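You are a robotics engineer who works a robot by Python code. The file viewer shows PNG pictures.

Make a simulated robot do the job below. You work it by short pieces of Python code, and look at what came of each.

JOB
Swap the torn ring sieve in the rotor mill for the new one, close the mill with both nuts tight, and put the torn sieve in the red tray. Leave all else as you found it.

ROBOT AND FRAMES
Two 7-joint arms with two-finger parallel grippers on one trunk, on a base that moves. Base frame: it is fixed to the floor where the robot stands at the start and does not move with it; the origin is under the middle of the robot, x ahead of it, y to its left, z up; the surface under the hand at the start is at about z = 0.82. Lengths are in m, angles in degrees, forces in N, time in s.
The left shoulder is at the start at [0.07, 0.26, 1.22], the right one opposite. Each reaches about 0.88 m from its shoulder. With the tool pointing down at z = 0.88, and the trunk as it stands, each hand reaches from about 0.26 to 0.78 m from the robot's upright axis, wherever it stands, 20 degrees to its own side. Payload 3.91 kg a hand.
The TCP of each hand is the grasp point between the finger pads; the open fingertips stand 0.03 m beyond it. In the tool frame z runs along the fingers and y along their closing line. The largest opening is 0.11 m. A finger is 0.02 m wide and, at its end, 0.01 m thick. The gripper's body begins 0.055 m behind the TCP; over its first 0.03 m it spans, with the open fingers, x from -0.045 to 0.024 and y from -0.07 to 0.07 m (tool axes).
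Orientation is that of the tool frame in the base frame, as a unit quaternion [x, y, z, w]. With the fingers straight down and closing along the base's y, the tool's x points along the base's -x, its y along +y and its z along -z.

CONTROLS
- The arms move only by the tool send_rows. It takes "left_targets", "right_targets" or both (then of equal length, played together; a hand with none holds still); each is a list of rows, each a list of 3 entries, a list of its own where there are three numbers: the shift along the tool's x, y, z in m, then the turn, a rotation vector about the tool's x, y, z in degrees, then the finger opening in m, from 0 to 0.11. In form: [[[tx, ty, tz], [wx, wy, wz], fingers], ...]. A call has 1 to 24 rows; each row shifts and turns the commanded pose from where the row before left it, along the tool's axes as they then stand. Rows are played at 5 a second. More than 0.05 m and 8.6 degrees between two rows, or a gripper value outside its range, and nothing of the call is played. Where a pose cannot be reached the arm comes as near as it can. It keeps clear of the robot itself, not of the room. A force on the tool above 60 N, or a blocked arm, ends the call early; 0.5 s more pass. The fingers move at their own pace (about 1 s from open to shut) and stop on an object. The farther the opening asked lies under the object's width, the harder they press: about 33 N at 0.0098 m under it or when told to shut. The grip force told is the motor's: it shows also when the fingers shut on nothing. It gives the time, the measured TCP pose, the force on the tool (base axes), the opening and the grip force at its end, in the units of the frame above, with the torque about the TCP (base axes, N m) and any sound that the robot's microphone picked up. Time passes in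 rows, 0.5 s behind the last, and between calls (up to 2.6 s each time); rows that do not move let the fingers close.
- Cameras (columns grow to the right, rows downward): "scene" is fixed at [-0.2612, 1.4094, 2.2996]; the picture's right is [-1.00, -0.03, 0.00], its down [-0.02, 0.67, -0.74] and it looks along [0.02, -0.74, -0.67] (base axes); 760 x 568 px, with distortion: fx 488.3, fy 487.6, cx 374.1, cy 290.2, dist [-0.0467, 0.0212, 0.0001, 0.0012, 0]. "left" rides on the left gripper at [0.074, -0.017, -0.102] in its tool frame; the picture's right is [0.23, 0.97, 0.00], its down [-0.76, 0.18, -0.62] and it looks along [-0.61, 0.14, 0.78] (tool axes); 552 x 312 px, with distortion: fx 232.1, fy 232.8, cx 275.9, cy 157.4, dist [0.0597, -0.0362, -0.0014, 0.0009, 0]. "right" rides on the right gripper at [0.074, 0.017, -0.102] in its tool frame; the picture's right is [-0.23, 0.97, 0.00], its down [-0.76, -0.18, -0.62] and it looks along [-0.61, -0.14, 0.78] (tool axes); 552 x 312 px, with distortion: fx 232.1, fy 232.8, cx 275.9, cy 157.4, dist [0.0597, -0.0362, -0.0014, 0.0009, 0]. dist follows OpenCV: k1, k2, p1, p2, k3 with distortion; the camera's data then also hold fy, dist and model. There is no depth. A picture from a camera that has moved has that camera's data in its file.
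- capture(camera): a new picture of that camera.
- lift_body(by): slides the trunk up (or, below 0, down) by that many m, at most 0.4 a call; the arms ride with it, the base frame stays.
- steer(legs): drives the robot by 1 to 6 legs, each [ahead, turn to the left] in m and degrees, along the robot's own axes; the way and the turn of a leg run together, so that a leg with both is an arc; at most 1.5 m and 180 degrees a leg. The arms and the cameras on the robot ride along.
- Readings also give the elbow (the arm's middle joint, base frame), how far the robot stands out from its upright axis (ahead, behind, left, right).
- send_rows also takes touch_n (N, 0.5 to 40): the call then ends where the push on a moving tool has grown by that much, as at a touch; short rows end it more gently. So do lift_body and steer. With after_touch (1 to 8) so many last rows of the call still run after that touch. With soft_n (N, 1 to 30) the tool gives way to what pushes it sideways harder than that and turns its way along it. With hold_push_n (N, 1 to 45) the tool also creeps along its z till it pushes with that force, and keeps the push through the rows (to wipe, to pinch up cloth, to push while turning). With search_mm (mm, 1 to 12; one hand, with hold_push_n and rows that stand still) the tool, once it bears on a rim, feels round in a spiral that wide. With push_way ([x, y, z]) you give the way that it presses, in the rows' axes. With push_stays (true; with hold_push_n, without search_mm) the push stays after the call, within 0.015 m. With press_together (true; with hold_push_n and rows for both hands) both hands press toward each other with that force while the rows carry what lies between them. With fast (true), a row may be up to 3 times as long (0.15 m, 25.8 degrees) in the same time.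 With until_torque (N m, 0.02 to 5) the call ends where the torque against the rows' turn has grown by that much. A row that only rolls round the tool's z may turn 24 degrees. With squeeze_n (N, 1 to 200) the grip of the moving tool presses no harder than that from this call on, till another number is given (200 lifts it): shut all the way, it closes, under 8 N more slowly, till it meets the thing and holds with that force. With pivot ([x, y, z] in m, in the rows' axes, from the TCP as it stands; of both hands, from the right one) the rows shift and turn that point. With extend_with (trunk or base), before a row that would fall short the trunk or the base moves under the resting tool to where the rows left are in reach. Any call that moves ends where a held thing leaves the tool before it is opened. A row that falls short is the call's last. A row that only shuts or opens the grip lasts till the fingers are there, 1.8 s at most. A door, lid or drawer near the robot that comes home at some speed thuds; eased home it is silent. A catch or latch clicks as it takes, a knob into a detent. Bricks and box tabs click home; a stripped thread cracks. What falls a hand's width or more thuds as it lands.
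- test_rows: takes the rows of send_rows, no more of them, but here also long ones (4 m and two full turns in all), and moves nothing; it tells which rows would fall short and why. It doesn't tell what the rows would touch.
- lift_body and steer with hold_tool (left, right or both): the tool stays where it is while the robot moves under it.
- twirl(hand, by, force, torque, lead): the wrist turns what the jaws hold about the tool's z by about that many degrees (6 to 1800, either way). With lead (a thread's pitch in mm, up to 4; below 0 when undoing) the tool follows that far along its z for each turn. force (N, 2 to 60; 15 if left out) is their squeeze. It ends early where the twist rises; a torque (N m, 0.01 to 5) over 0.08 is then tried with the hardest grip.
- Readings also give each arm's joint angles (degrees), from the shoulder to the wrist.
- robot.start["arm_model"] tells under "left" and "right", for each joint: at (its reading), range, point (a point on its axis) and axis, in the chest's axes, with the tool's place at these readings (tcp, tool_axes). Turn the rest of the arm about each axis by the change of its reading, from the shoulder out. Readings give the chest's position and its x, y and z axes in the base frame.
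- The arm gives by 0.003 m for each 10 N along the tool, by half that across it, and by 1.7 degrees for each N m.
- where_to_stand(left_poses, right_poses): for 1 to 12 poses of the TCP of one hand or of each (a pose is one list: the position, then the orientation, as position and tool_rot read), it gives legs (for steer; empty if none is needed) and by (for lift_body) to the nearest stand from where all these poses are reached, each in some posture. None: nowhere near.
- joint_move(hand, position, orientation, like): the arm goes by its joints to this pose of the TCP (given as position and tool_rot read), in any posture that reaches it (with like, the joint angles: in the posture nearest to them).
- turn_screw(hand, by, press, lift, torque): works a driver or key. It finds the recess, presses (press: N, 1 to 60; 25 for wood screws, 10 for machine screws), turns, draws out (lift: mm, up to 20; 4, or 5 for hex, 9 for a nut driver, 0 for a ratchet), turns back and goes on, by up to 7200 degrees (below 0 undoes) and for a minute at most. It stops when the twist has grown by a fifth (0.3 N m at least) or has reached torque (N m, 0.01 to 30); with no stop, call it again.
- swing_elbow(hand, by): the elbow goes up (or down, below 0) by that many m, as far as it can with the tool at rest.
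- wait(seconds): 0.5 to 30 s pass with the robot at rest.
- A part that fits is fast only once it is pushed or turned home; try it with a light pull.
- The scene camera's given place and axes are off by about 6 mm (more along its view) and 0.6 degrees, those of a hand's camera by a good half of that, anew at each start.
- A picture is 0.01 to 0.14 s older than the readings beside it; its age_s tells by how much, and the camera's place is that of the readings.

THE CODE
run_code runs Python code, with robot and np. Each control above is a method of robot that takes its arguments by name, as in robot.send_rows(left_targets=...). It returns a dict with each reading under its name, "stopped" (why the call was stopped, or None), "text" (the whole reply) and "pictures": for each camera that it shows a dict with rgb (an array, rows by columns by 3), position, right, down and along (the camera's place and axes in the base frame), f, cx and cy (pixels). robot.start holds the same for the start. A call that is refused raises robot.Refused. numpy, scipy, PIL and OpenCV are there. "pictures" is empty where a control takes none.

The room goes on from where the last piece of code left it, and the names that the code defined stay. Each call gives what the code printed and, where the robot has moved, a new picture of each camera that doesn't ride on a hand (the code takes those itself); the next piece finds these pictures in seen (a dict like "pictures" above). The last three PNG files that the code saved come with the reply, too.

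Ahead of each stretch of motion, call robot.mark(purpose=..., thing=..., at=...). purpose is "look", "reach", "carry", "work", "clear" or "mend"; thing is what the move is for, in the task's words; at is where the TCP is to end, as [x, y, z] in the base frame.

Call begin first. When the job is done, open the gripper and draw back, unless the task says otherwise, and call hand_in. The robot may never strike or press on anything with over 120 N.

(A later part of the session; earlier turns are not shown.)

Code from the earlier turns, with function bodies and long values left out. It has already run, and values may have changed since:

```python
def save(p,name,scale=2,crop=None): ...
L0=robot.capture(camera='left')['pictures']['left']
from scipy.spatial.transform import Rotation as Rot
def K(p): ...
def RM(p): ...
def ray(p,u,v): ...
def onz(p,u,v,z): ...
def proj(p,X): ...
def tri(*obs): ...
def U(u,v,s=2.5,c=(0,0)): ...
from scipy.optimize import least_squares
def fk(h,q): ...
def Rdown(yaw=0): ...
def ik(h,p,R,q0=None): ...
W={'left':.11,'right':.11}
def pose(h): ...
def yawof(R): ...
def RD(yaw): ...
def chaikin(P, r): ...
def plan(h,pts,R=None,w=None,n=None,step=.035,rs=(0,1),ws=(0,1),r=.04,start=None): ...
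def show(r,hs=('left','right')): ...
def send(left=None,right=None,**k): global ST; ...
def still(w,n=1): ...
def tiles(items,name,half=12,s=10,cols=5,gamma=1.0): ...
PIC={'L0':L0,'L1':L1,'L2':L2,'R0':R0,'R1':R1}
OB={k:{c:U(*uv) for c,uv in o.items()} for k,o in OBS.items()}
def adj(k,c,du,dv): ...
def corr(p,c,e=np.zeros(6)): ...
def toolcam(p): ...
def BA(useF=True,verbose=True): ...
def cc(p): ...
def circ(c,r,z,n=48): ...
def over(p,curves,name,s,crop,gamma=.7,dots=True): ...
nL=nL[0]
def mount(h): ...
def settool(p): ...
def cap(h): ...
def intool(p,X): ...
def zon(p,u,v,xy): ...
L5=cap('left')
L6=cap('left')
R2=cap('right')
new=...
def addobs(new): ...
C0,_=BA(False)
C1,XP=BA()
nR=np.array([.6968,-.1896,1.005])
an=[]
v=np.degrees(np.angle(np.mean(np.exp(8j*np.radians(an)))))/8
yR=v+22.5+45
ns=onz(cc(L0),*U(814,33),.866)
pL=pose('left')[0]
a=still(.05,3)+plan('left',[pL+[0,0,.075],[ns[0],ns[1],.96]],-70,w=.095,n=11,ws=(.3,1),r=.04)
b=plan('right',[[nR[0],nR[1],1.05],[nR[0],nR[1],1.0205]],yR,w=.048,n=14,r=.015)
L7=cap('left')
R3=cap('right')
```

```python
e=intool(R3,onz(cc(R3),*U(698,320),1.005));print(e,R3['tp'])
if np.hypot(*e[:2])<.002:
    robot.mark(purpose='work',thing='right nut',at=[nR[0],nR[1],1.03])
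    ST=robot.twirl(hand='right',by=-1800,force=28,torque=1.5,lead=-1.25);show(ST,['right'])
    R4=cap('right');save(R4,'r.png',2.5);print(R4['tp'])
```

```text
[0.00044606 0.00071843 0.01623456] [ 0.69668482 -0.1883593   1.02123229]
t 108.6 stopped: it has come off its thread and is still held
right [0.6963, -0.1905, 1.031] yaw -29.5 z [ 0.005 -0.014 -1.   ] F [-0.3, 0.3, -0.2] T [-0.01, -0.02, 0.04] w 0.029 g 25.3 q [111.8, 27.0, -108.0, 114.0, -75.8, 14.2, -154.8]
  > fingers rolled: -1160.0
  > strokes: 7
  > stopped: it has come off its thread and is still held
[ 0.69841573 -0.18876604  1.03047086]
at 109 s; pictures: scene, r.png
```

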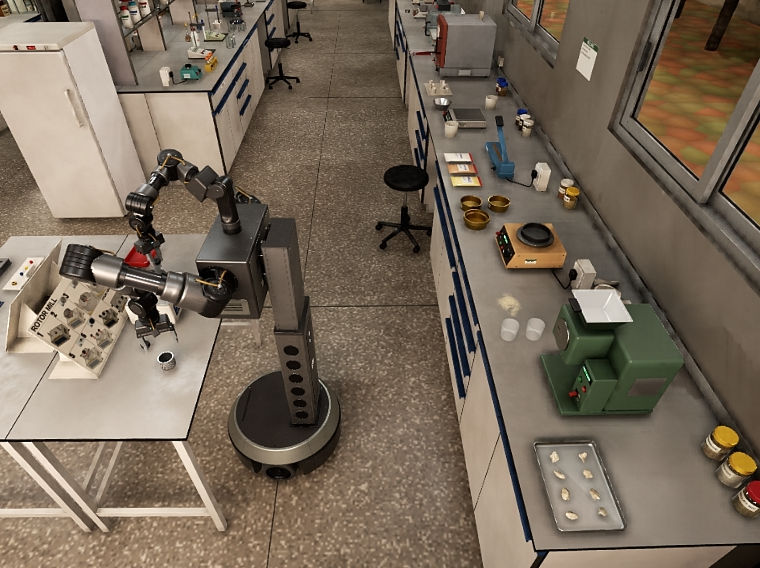

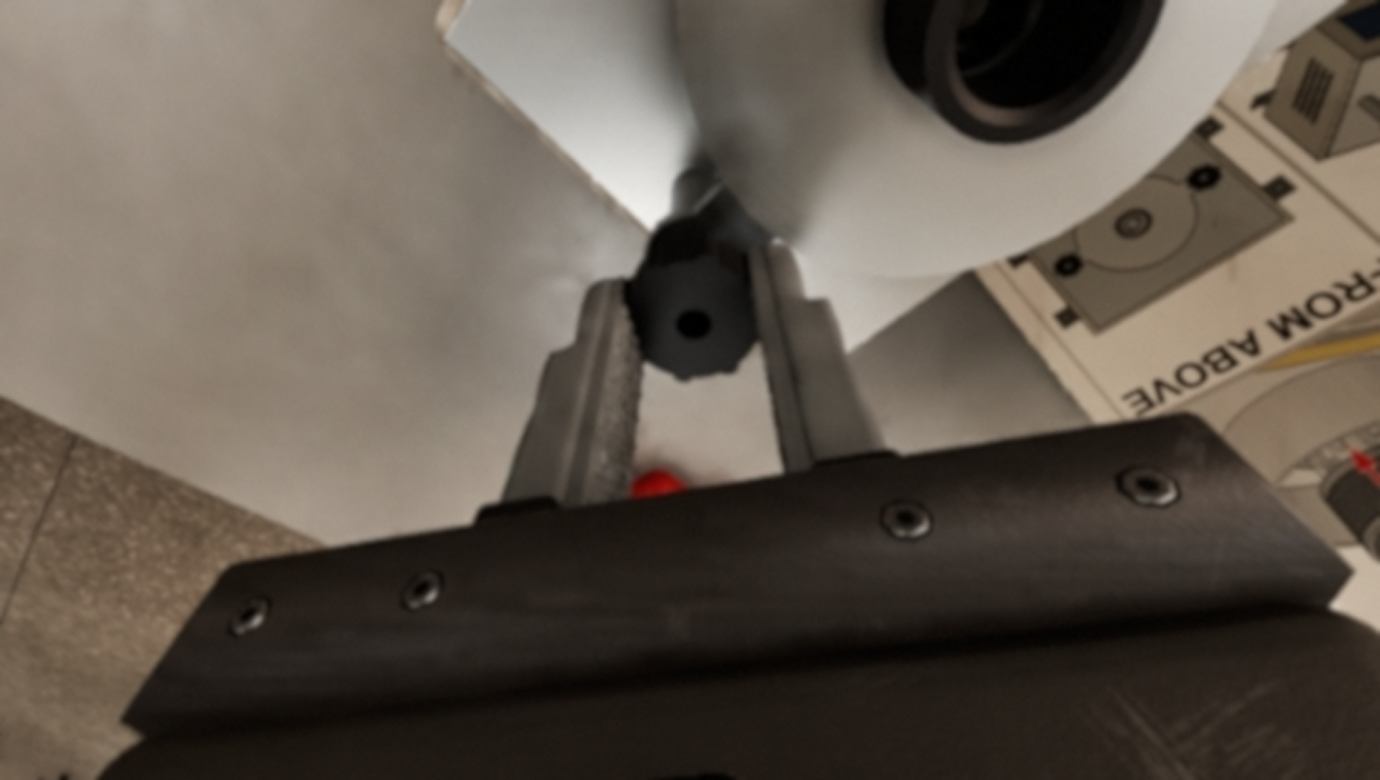

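```python
W['right']=0.0
pR=pose('right')[0];NR_off=pR.copy()
lift=[[[0,0,-.008],[0,0,0],0.0],[[0,0,-.016],[0,0,0],0.0]]
st=(pR+pose('right')[1].apply([0,0,-.024]),pose('right')[1])
b=lift+plan('right',[pR+[0,0,.05],[.76,-.335,1.03],[.76,-.335,.868]],-160,r=.05,start=st)
print(len(b),robot.test_rows(right_targets=b)['text'])
robot.mark(purpose='carry',thing='right nut',at=[.76,-.335,.857])
send(right=b,squeeze_n=22)
if not ST['stopped']: send(right=[[[0,0,.003],[0,0,0],0.0] for _ in range(8)],touch_n=3)
R5=cap('right');save(R5,'r.png',2.5)
```

```text
20 every row is in reach
t 113.0 stopped: None
right [0.7602, -0.334, 0.8673] yaw -159.7 z [-0.002 -0.    -1.   ] F [-0.1, -0.7, -0.7] T [-0.03, 0.0, 0.0] w 0.0291 g 20.3 q [94.4, 38.6, -118.3, 90.6, -64.4, 3.2, -58.3]
  > right joints allow a turn about the tool's z of: [230.0, -120.0]
t 114.6 stopped: stopped in row 5 (right hand): the force on the tool changed by as much as was asked; the commanded pose now lies on the row's line, as far along as the tool got
right [0.7605, -0.3343, 0.8579] yaw -159.6 z [-0.002  0.002 -1.   ] F [0.9, 0.1, 0.1] T [0.01, -0.01, 0.0] w 0.0291 g 19.9 q [93.1, 38.3, -118.4, 89.7, -63.6, 2.7, -59.0]
  > right joints allow a turn about the tool's z of: [230.0, -120.0]
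  > stopped in row 5 (right hand): the force on the tool changed by as much as was asked; the commanded pose now lies on the row's line, as far along as the tool got
at 115 s; pictures: scene, r.png
```

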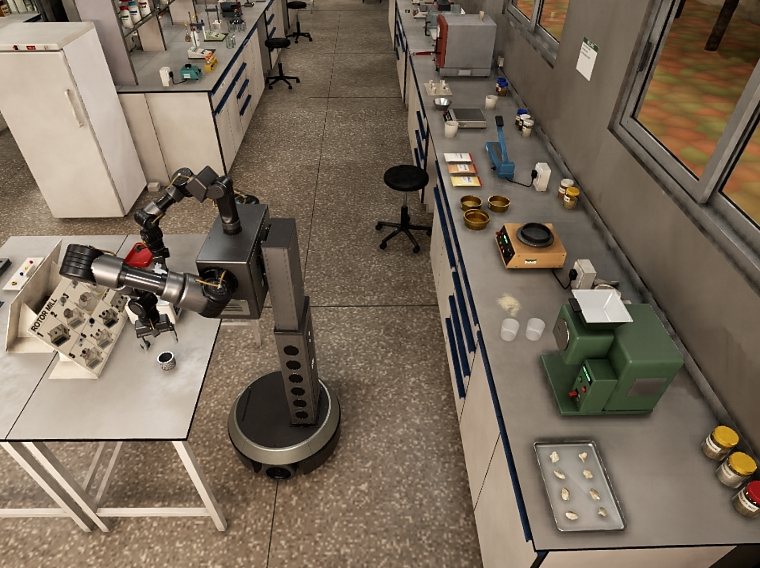

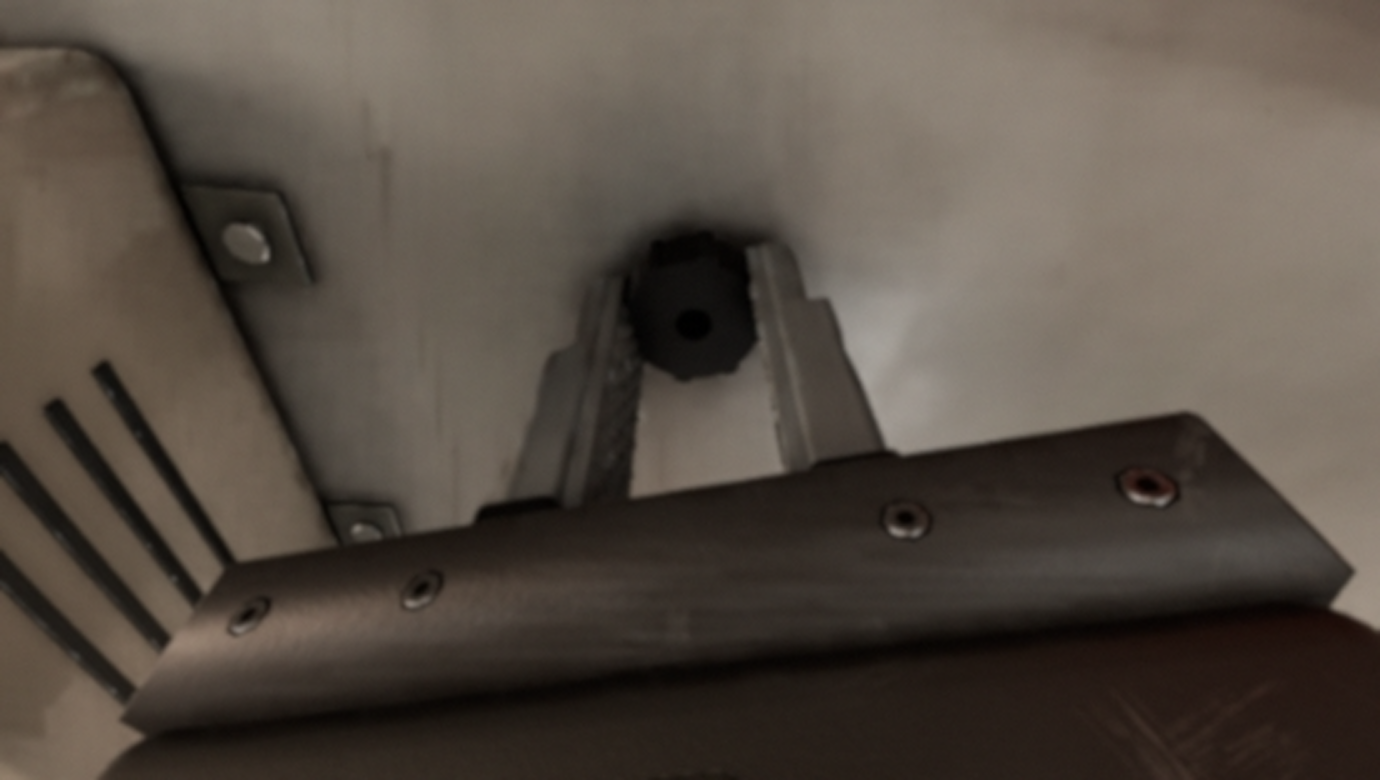

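```python
NR_table=(pose('right')[0].copy(),-159.6)
ctr=np.array([.6930,-.1078])
robot.mark(purpose='reach',thing='mill lid',at=[ctr[0],ctr[1],1.02])
pR=pose('right')[0];W['right']=.05
b=still(.05,3)+plan('right',[[pR[0],pR[1],1.02],[.715,-.19,1.085],[ctr[0],ctr[1],1.085],[ctr[0],ctr[1],1.020]],-177,w=.06,r=.035,step=.032)
print(len(b),robot.test_rows(right_targets=b)['text']);print(np.array([r[0] for r in b]).round(3)[-7:])
send(right=b)
R6=cap('right');save(R6,'r.png',2.5);print(R6['tp'])
```

```text
20 every row is in reach
[[-0.004 -0.028 -0.011]
 [-0.004 -0.029 -0.006]
 [-0.004 -0.03  -0.001]
 [-0.004 -0.028  0.008]
 [-0.002 -0.009  0.027]
 [ 0.     0.     0.022]
 [ 0.     0.     0.008]]
t 119.4 stopped: None
right [0.6961, -0.1057, 1.0185] yaw -177.0 z [ 0.    -0.004 -1.   ] F [-0.4, 0.4, 0.4] T [0.01, -0.02, -0.03] w 0.0591 g 0.1 q [113.2, 14.1, -112.5, 109.3, -67.2, 15.9, 1.1]
  > right joints allow a turn about the tool's z of: [170.0, -180.0]
[ 0.69515546 -0.10514301  1.0167456 ]
at 119 s; pictures: scene, r.png
```

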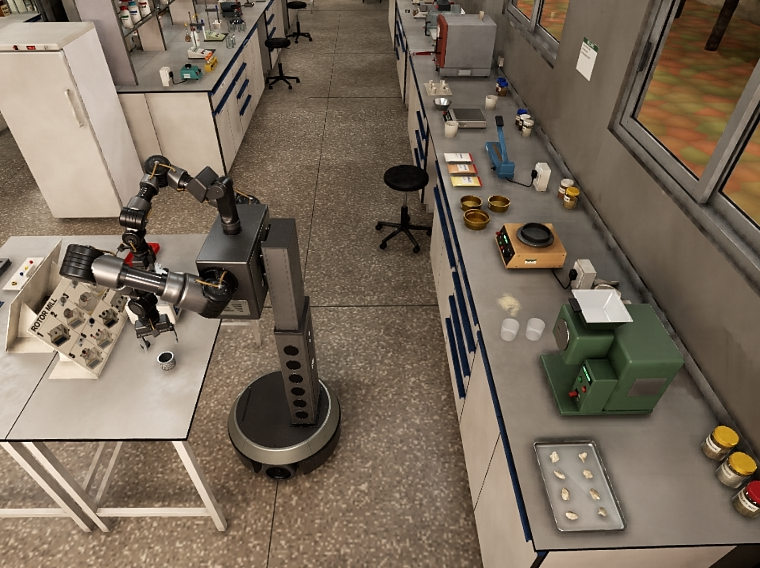

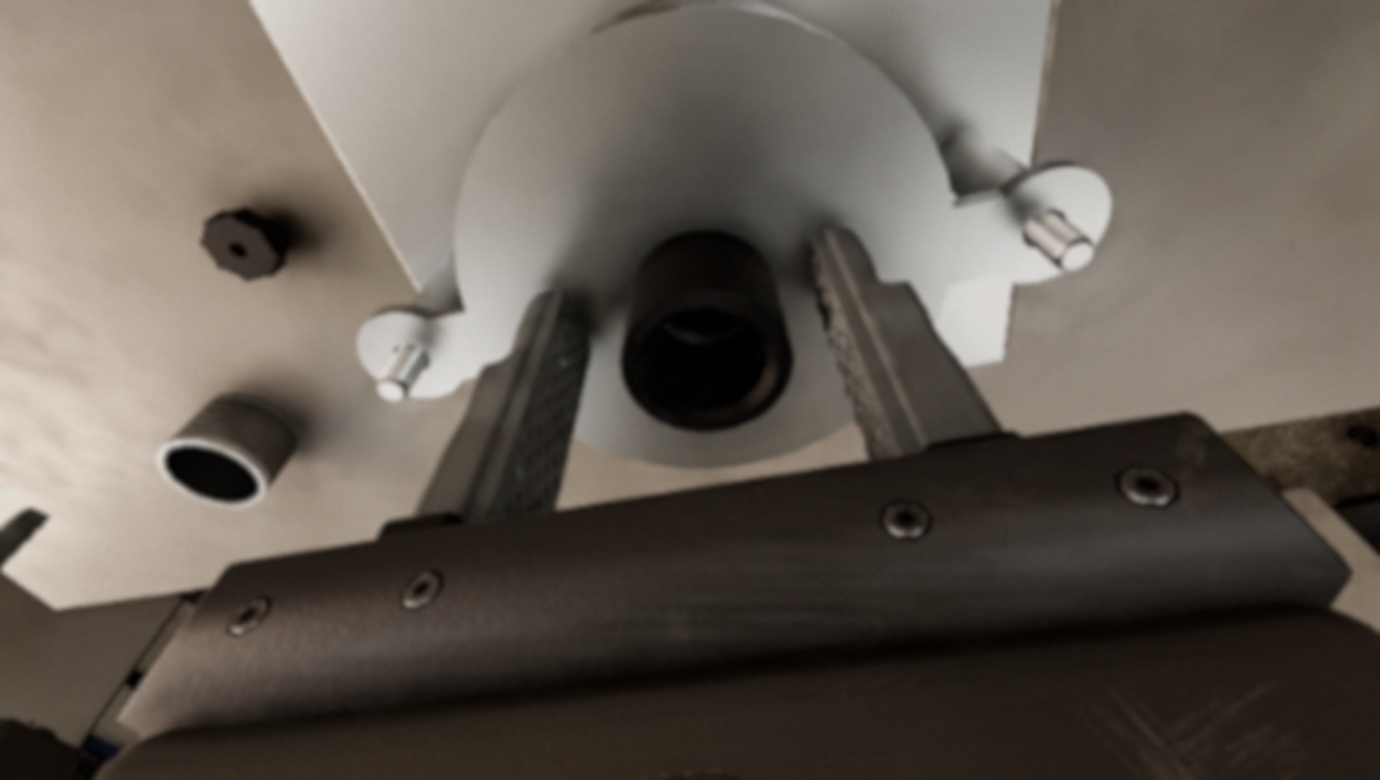

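```python
R6b=cap('right');print(R6b['tp'],yawof(Rot.from_quat(R6b['tq'])))
def fitcirc(p,uvs,z=None,r=None):
    def f(x):
        zz=z if z is not None else x[2];rr=r if r is not None else x[3]
        return [np.hypot(*(onz(p,*uv,zz)[:2]-x[:2]))-rr for uv in uvs]
    z0=z if z is not None else p['tp'][2]-.03
    c=np.mean([onz(p,*uv,z0) for uv in uvs],axis=0)
    s=least_squares(f,[c[0],c[1],z0,.02],x_scale=.001);return s.x.round(4),np.abs(s.fun).max().round(4)
print(zon(cc(R6),*U(392,391),nL),zon(cc(R6),*U(1076,254),nR))
print(onz(cc(R6),*U(392,391),1.002),onz(cc(R6),*U(1076,254),1.002))
over(cc(R6),[circ(ctr,.018,1.014),circ(ctr,.018,.985),circ(ctr,.061,.985,96),circ(nL,.004,1.002,12),circ(nR,.004,1.002,12),circ(nL,.015,.985,24),circ(nR,.015,.985,24)],'a.png',5,(130,0,460,200),.6)
print(intool(R6,np.r_[ctr,1.014]))
```

```text
[ 0.69515546 -0.10514301  1.0167456 ] -177.06234001032843
[ 0.6887 -0.0259  1.0005] [ 0.6961 -0.1889  0.9991]
[ 0.68964674 -0.02702001  1.002     ] [ 0.6977513  -0.18713747  1.002     ]
[-0.00228886  0.00253434  0.00275357]
at 119 s; pictures: a.png
```

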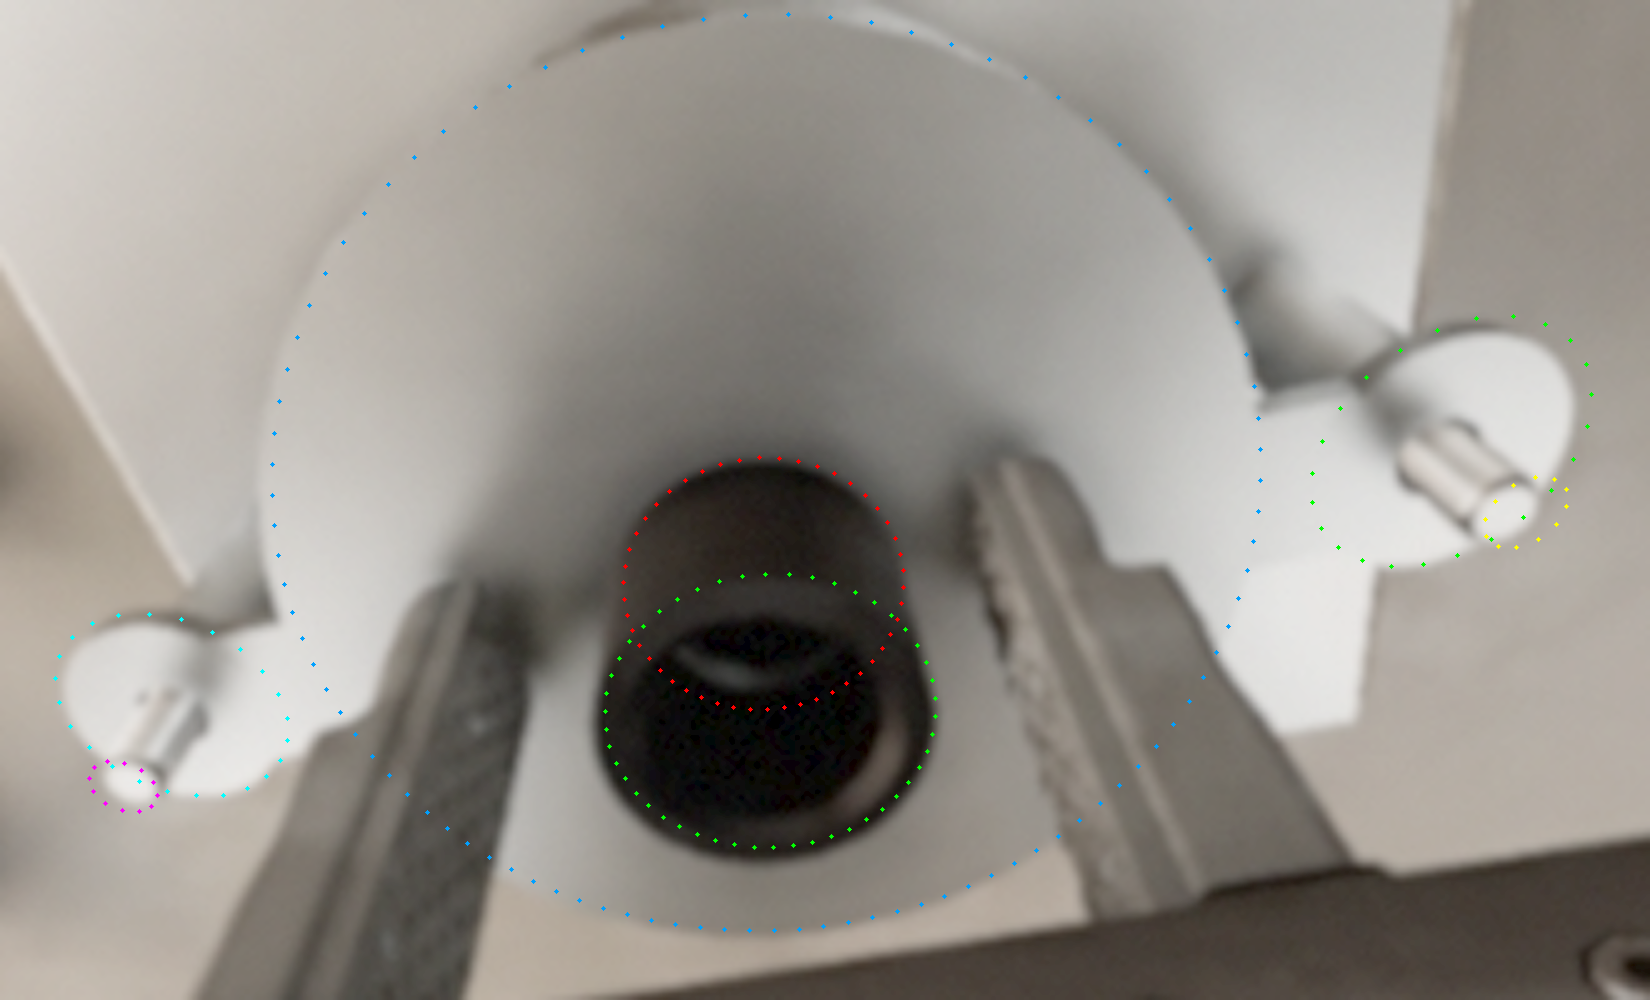

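```python
robot.mark(purpose='reach',thing='mill lid',at=[ctr[0],ctr[1],1.019])
send(right=[[[-.0028,.002,-.002],[0,0,0],.045]]+still(0.0,1),squeeze_n=32)
R7=cap('right');print(R7['tp'],yawof(Rot.from_quat(R7['tq'])))
LID_seat=(pose('right')[0].copy(),pose('right')[1])
robot.mark(purpose='carry',thing='mill lid',at=[.60,-.41,.86])
send(right=[[[0,0,-.005],[0,0,0],0.0] for _ in range(7)],touch_n=15)
R8=cap('right');save(R7,'l.png',2.5);save(R8,'r.png',2.5);print(R8['tp'],yawof(Rot.from_quat(R8['tq'])))
```

```text
t 120.4 stopped: None
right [0.6932, -0.1091, 1.0202] yaw -177.0 z [ 0.    -0.004 -1.   ] F [0.2, -0.6, 1.3] T [0.15, 0.25, 0.05] w 0.0378 g 32.4 q [113.6, 14.6, -112.3, 110.2, -67.4, 16.0, 1.5]
  > right joints allow a turn about the tool's z of: [170.0, -180.0]
[ 0.69220235 -0.10849372  1.02029051] -177.0637005595061
t 122.4 stopped: None
right [0.692, -0.1081, 1.0571] yaw -177.1 z [ 0.    -0.004 -1.   ] F [0.7, 0.3, -4.8] T [0.02, 0.02, -0.03] w 0.0377 g 33.1 q [117.8, 15.0, -110.8, 110.1, -68.6, 20.7, 1.3]
  > right joints allow a turn about the tool's z of: [170.0, -180.0]
[ 0.69191152 -0.10845784  1.05675138] -177.09233255208144
at 122 s; pictures: scene, l.png, r.png
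```

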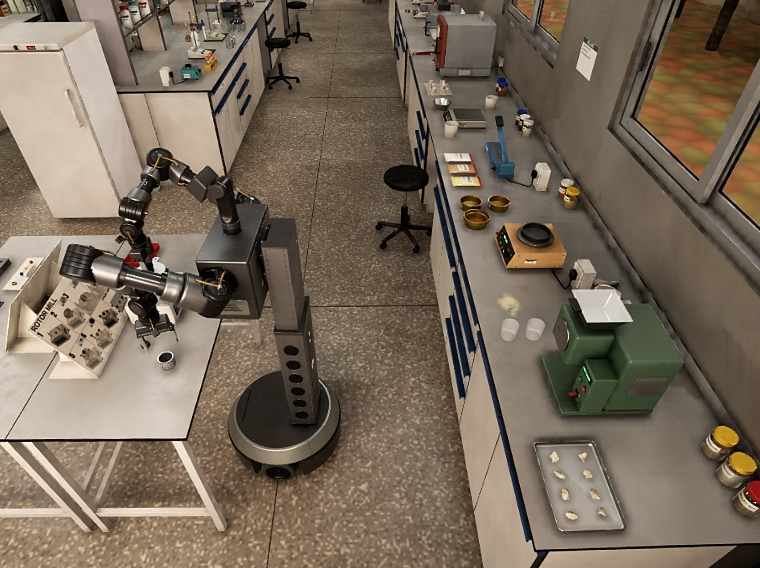

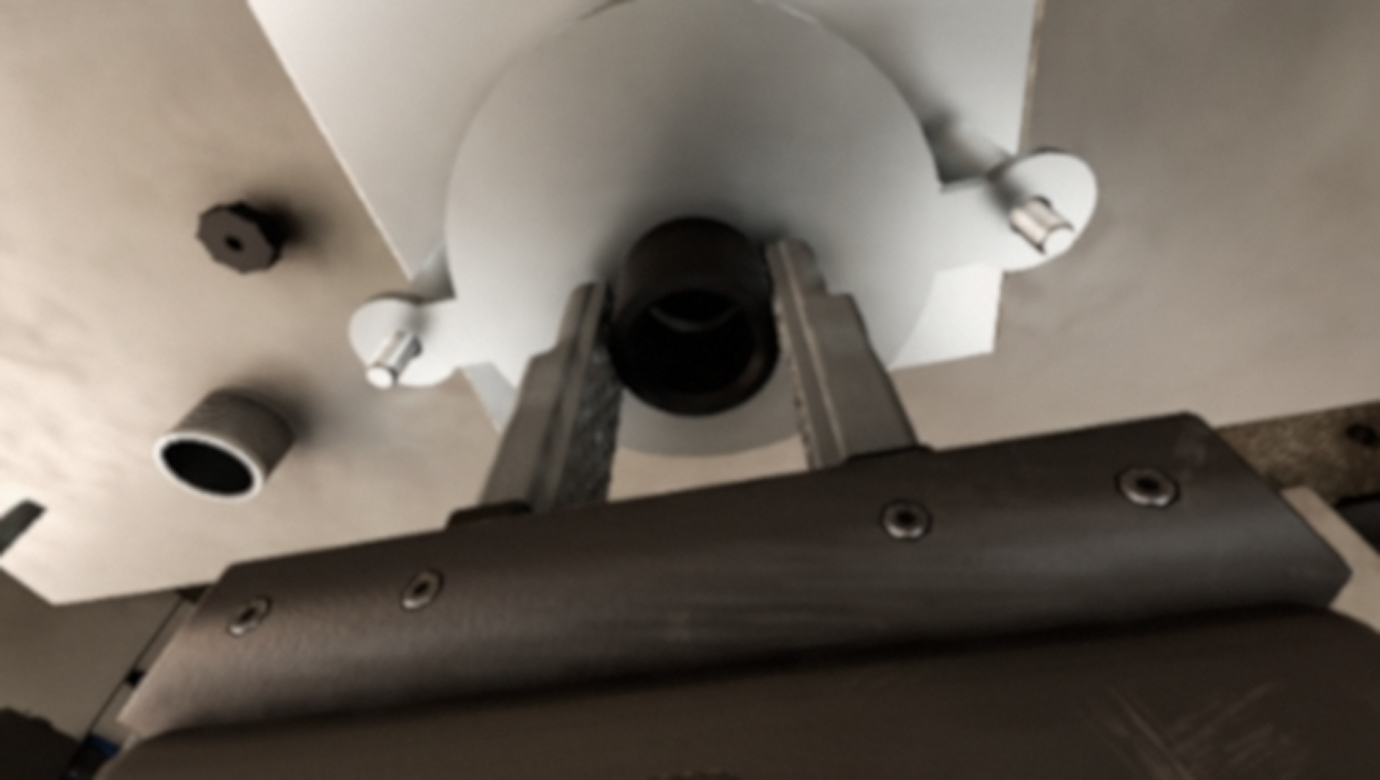

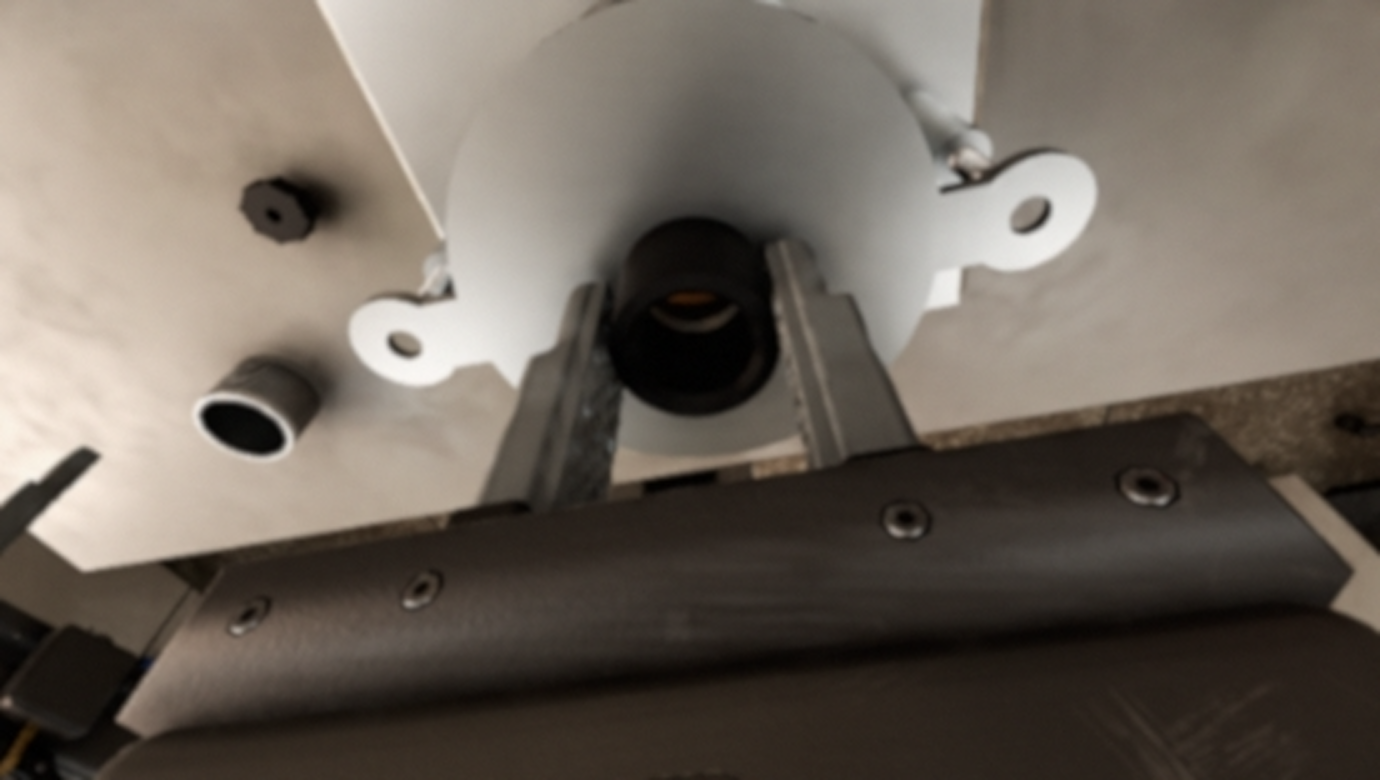

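```python
LID_up=(R8['tp'].copy(),pose('right')[1])
pR=pose('right')[0]
b=plan('right',[[.68,-.15,1.072],[.62,-.41,1.05],[.62,-.41,.882]],None,r=.06,step=.035)
print(len(b),robot.test_rows(right_targets=b)['text'])
robot.mark(purpose='carry',thing='mill lid',at=[.62,-.41,.86])
send(right=b)
if not ST['stopped']: send(right=[[[0,0,.004],[0,0,0],0.0] for _ in range(8)],touch_n=6)
R9=cap('right');save(R9,'r.png',2.5);print(R9['tp'])
L7b=cap('left')
over(cc(L7b),[circ(ns,.03,.866),circ(ns,.03,.821)],'a.png',10,(235,30,335,135),.7)
```

```text
15 every row is in reach
t 126.4 stopped: None
right [0.6182, -0.4109, 0.8804] yaw -177.0 z [ 0.    -0.002 -1.   ] F [0.3, 0.4, -4.4] T [0.04, 0.0, 0.02] w 0.0377 g 32.8 q [102.4, 60.9, -126.4, 120.1, -64.9, -7.3, -37.2]
  > right joints allow a turn about the tool's z of: [210.0, -130.0]
t 128.4 stopped: stopped in row 7 (right hand): the force on the tool changed by as much as was asked; the commanded pose now lies on the row's line, as far along as the tool got
right [0.6176, -0.4108, 0.8601] yaw -177.0 z [ 0.    -0.002 -1.   ] F [-0.1, -0.5, -4.3] T [0.01, 0.0, -0.02] w 0.0375 g 33.4 q [95.4, 61.4, -120.9, 118.0, -65.5, -9.8, -38.9]
  > right joints allow a turn about the tool's z of: [210.0, -130.0]
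  > stopped in row 7 (right hand): the force on the tool changed by as much as was asked; the commanded pose now lies on the row's line, as far along as the tool got
[ 0.61747765 -0.4097264   0.86053144]
at 128 s; pictures: scene, r.png, a.png
```

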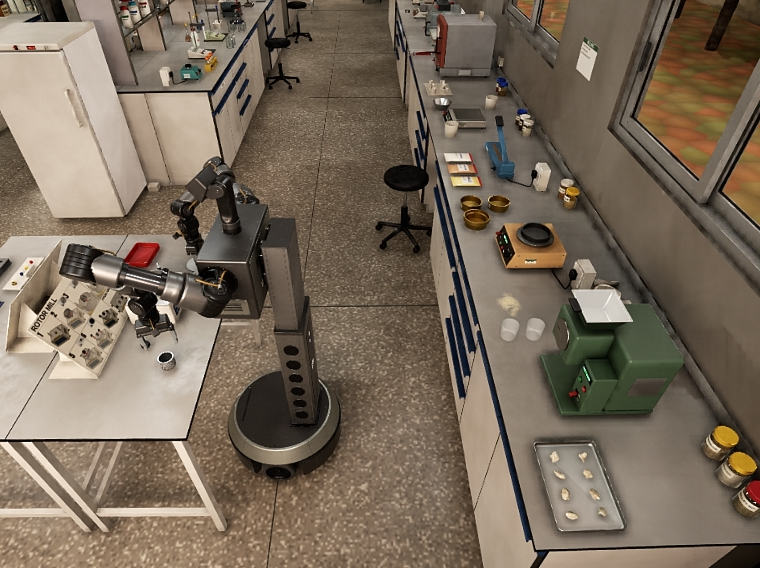

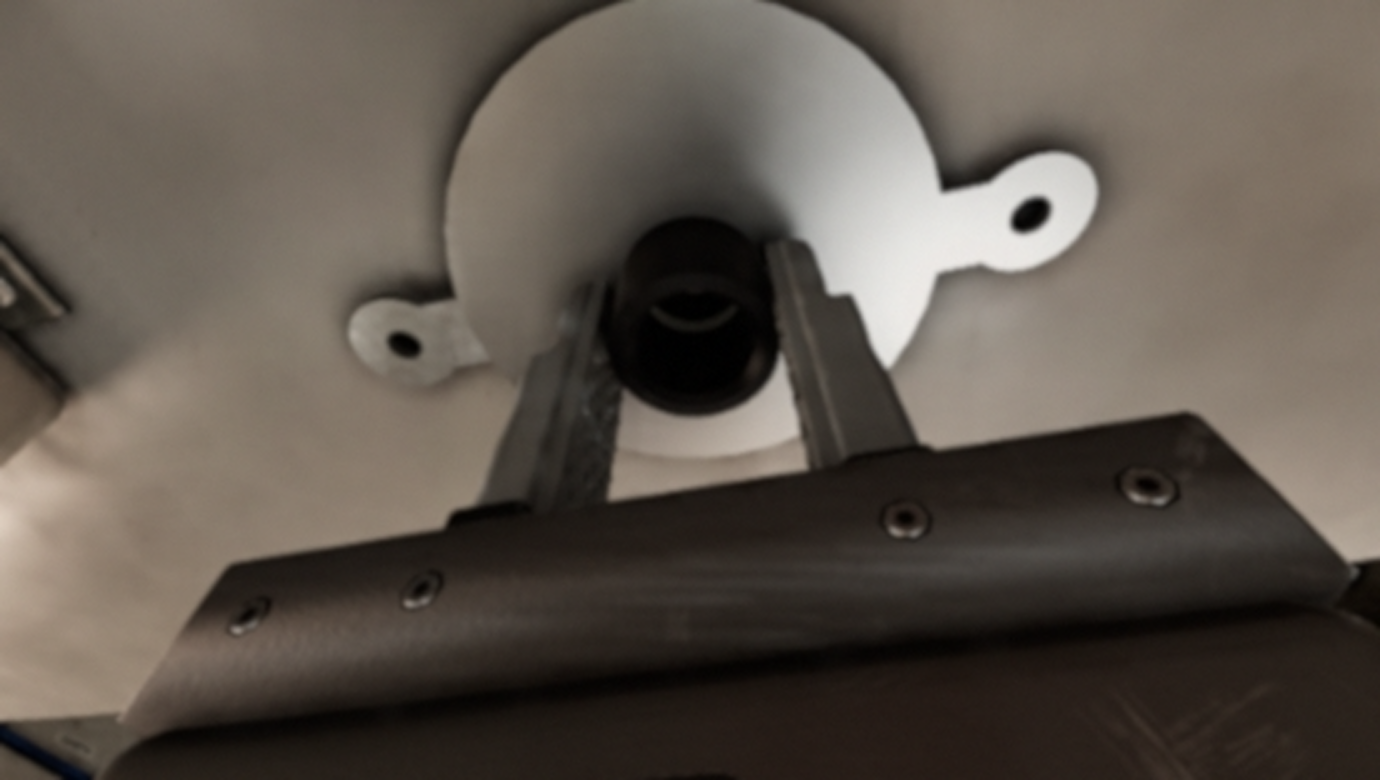

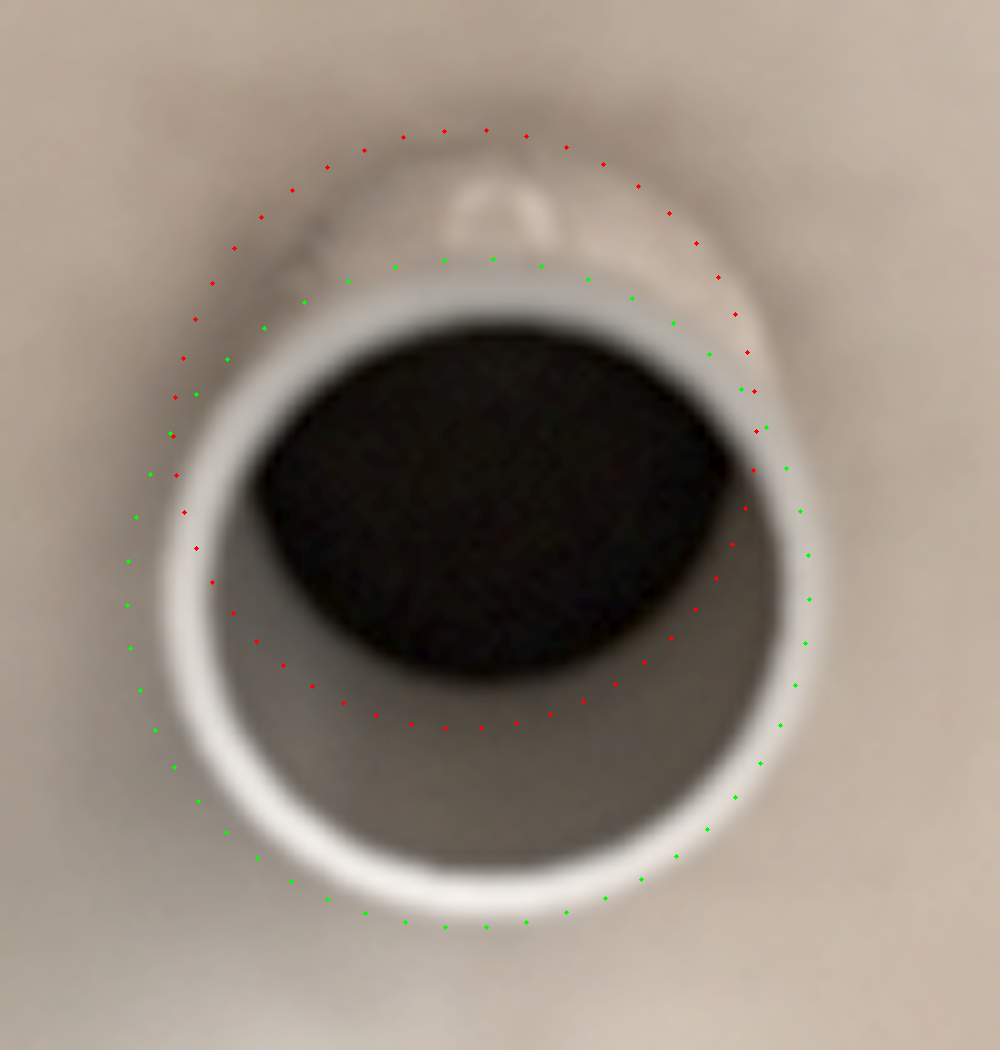

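```python
LID_table=((pose('right')[0]+R9['tp'])/2,pose('right')[1])
pR=pose('right')[0];W['right']=.06
robot.mark(purpose='reach',thing='torn ring sieve',at=[ctr[0],ctr[1],.985])
b=still(.06,1)+plan('right',[[pR[0],pR[1],1.02],[.67,-.22,1.07],[ctr[0],ctr[1],1.06]],-177,w=.072,r=.05,step=.036)
print(len(b),robot.test_rows(right_targets=b)['text'])
send(right=b)
R10=cap('right');save(R10,'r.png',2.5);print(R10['tp'])
over(cc(R10),[circ(ctr,.029,.979),circ(ctr,.058,.981,96)],'a.png',7,(170,0,400,170),.6)
```

```text
16 every row is in reach
t 133.2 stopped: None
right [0.6948, -0.11, 1.0629] yaw -177.1 z [-0.002 -0.004 -1.   ] F [0.4, 0.3, -0.6] T [0.01, 0.0, 0.0] w 0.0717 g 0.1 q [117.3, 15.1, -109.8, 109.2, -69.9, 20.9, 0.5]
  > right joints allow a turn about the tool's z of: [170.0, -180.0]
[ 0.69482554 -0.10779787  1.06179804]
at 133 s; pictures: scene, r.png, a.png
```

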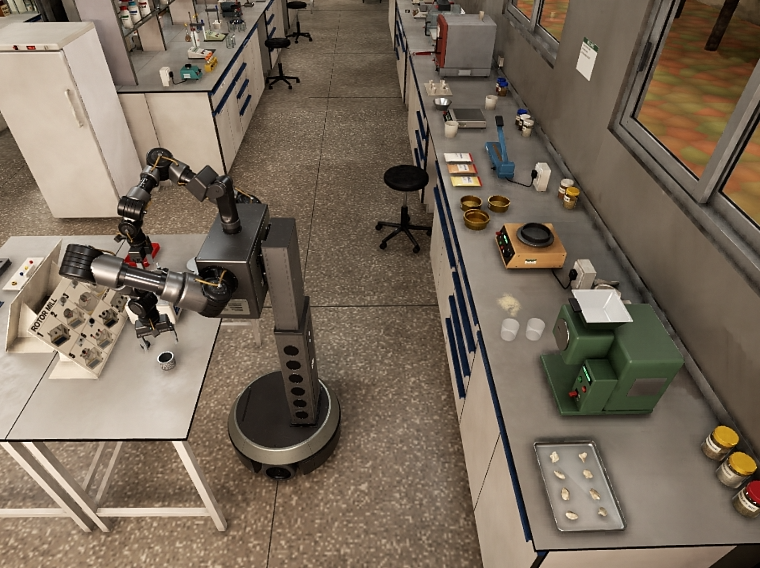

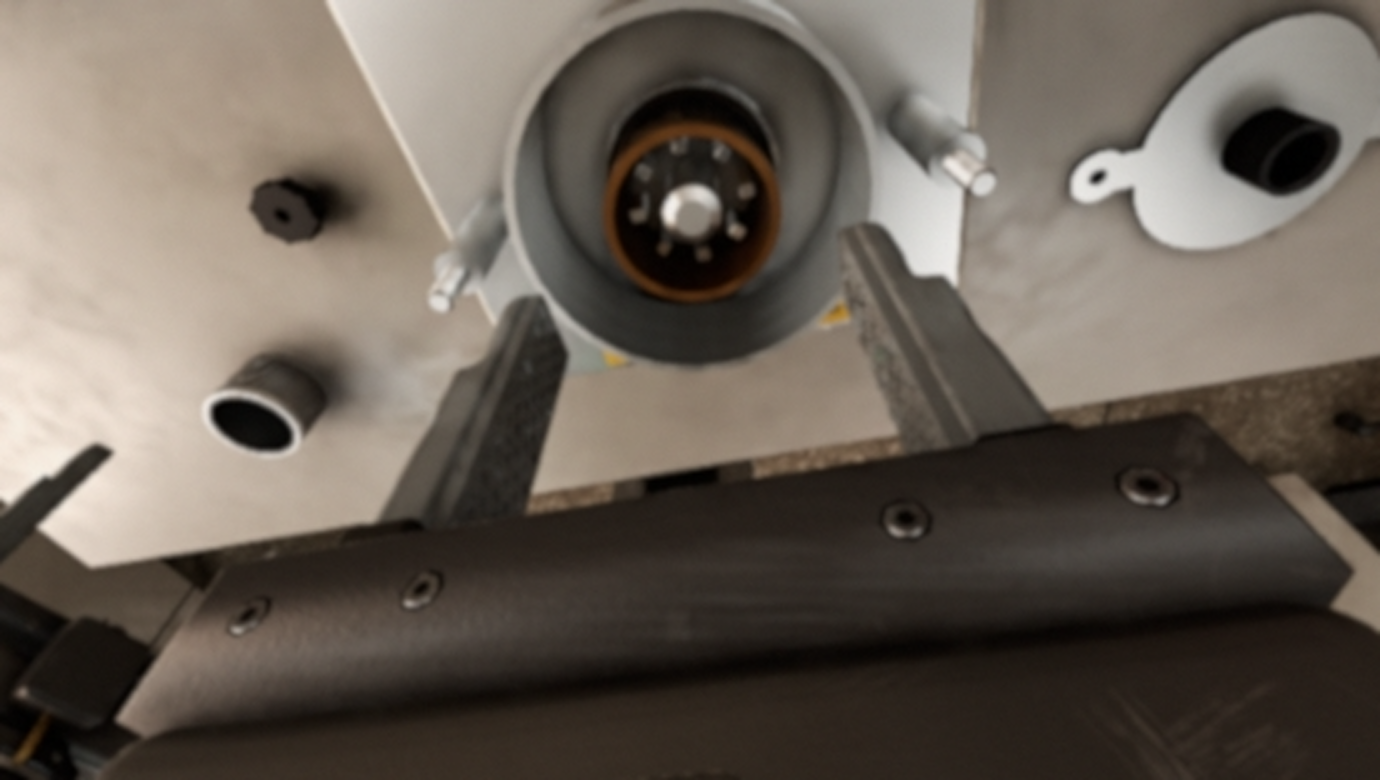

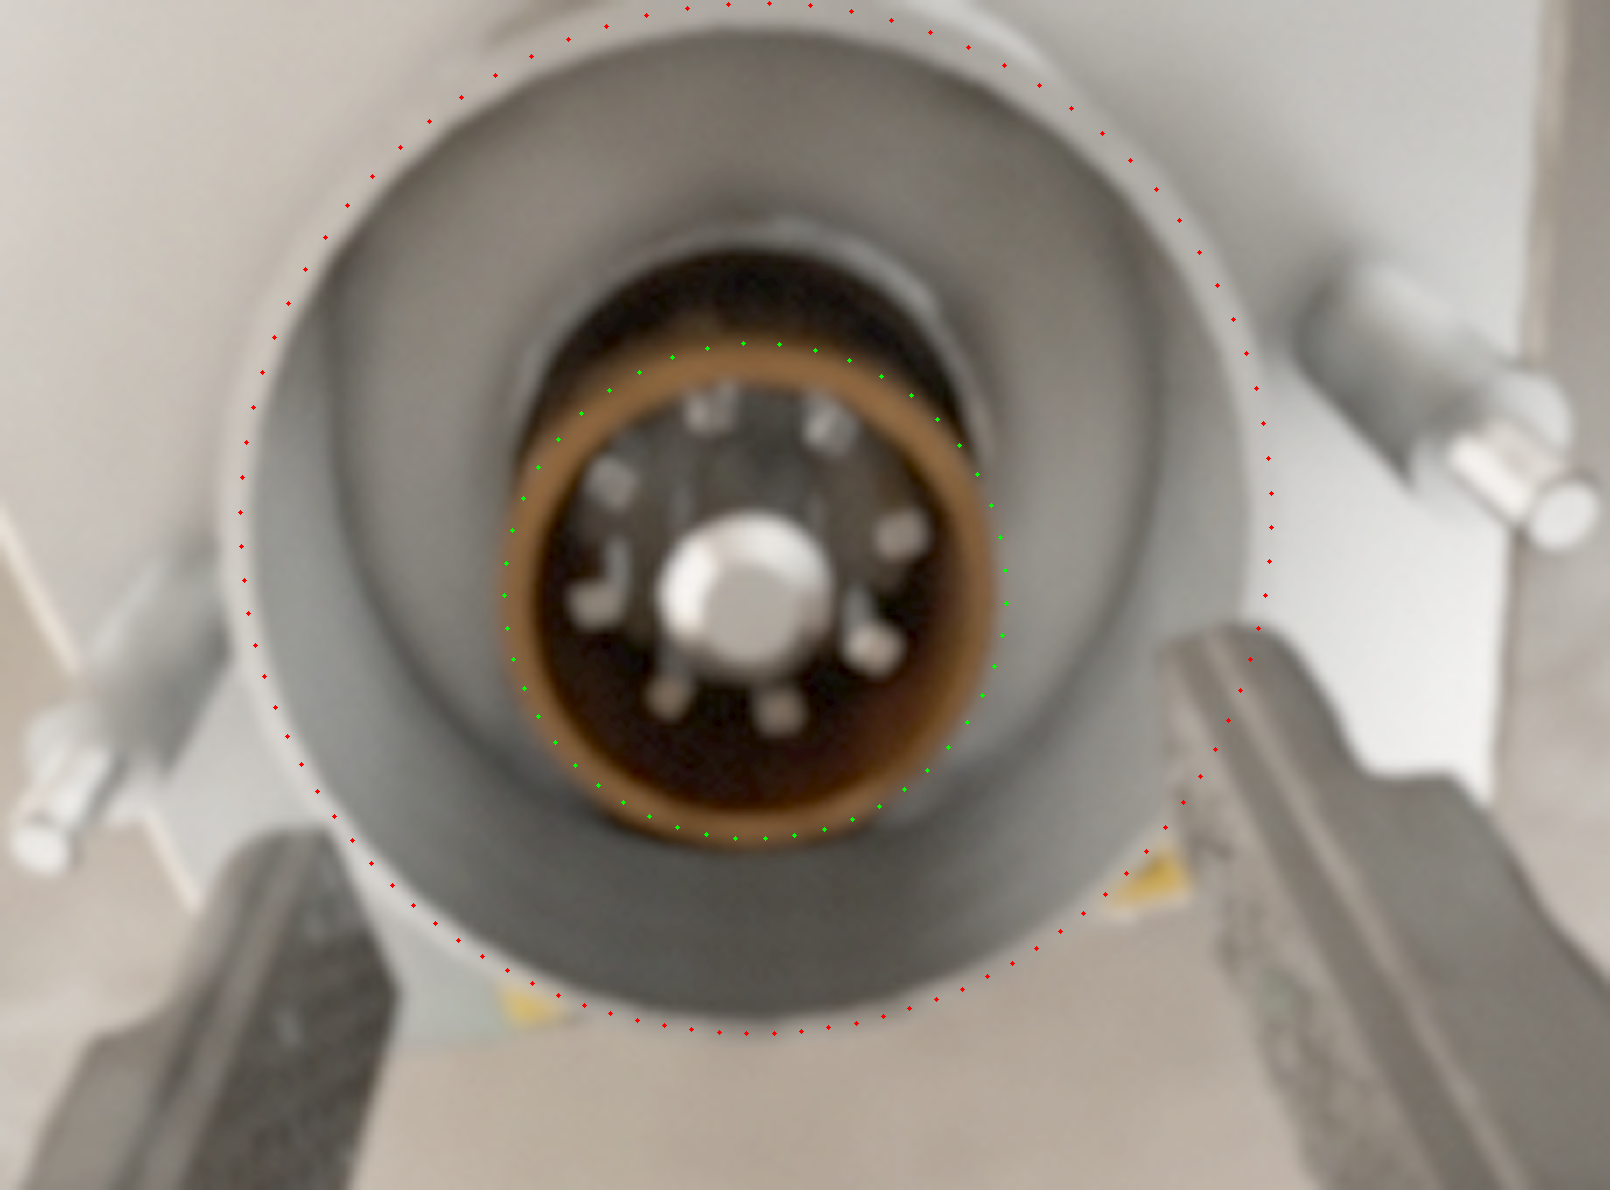

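```python
def est(h,p):
    # pose from the last reading and a picture taken at rest
    a,Ra=pose(h);Rb=Rot.from_quat(p['tq'])
    return (a+2*p['tp'])/3,Rot.concatenate([Ra,Rb]).mean()
robot.mark(purpose='reach',thing='torn ring sieve',at=[ctr[0],ctr[1],.991])
b=plan('right',[[.6927,-.1078,.991]],-177,w=.068,step=.012,start=est('right',R10),ws=(0,.1))
send(right=b,touch_n=6)
R11=cap('right');save(R11,'r.png',2.5);print(R11['tp'])
over(cc(R11),[circ(ctr,.029,.979),circ(ctr,.058,.981,96)],'a.png',6,(160,0,400,200),.6)
```

```text
t 136.6 stopped: None
right [0.6937, -0.1073, 0.9895] yaw -177.1 z [-0.002  0.006 -1.   ] F [-0.4, 0.7, 0.1] T [0.0, -0.01, 0.01] w 0.0687 g 0.1 q [109.6, 14.2, -113.7, 109.4, -65.9, 12.0, 1.0]
  > right joints allow a turn about the tool's z of: [170.0, -180.0]
[ 0.6938997  -0.10754331  0.98917485]
at 137 s; pictures: scene, r.png, a.png
```

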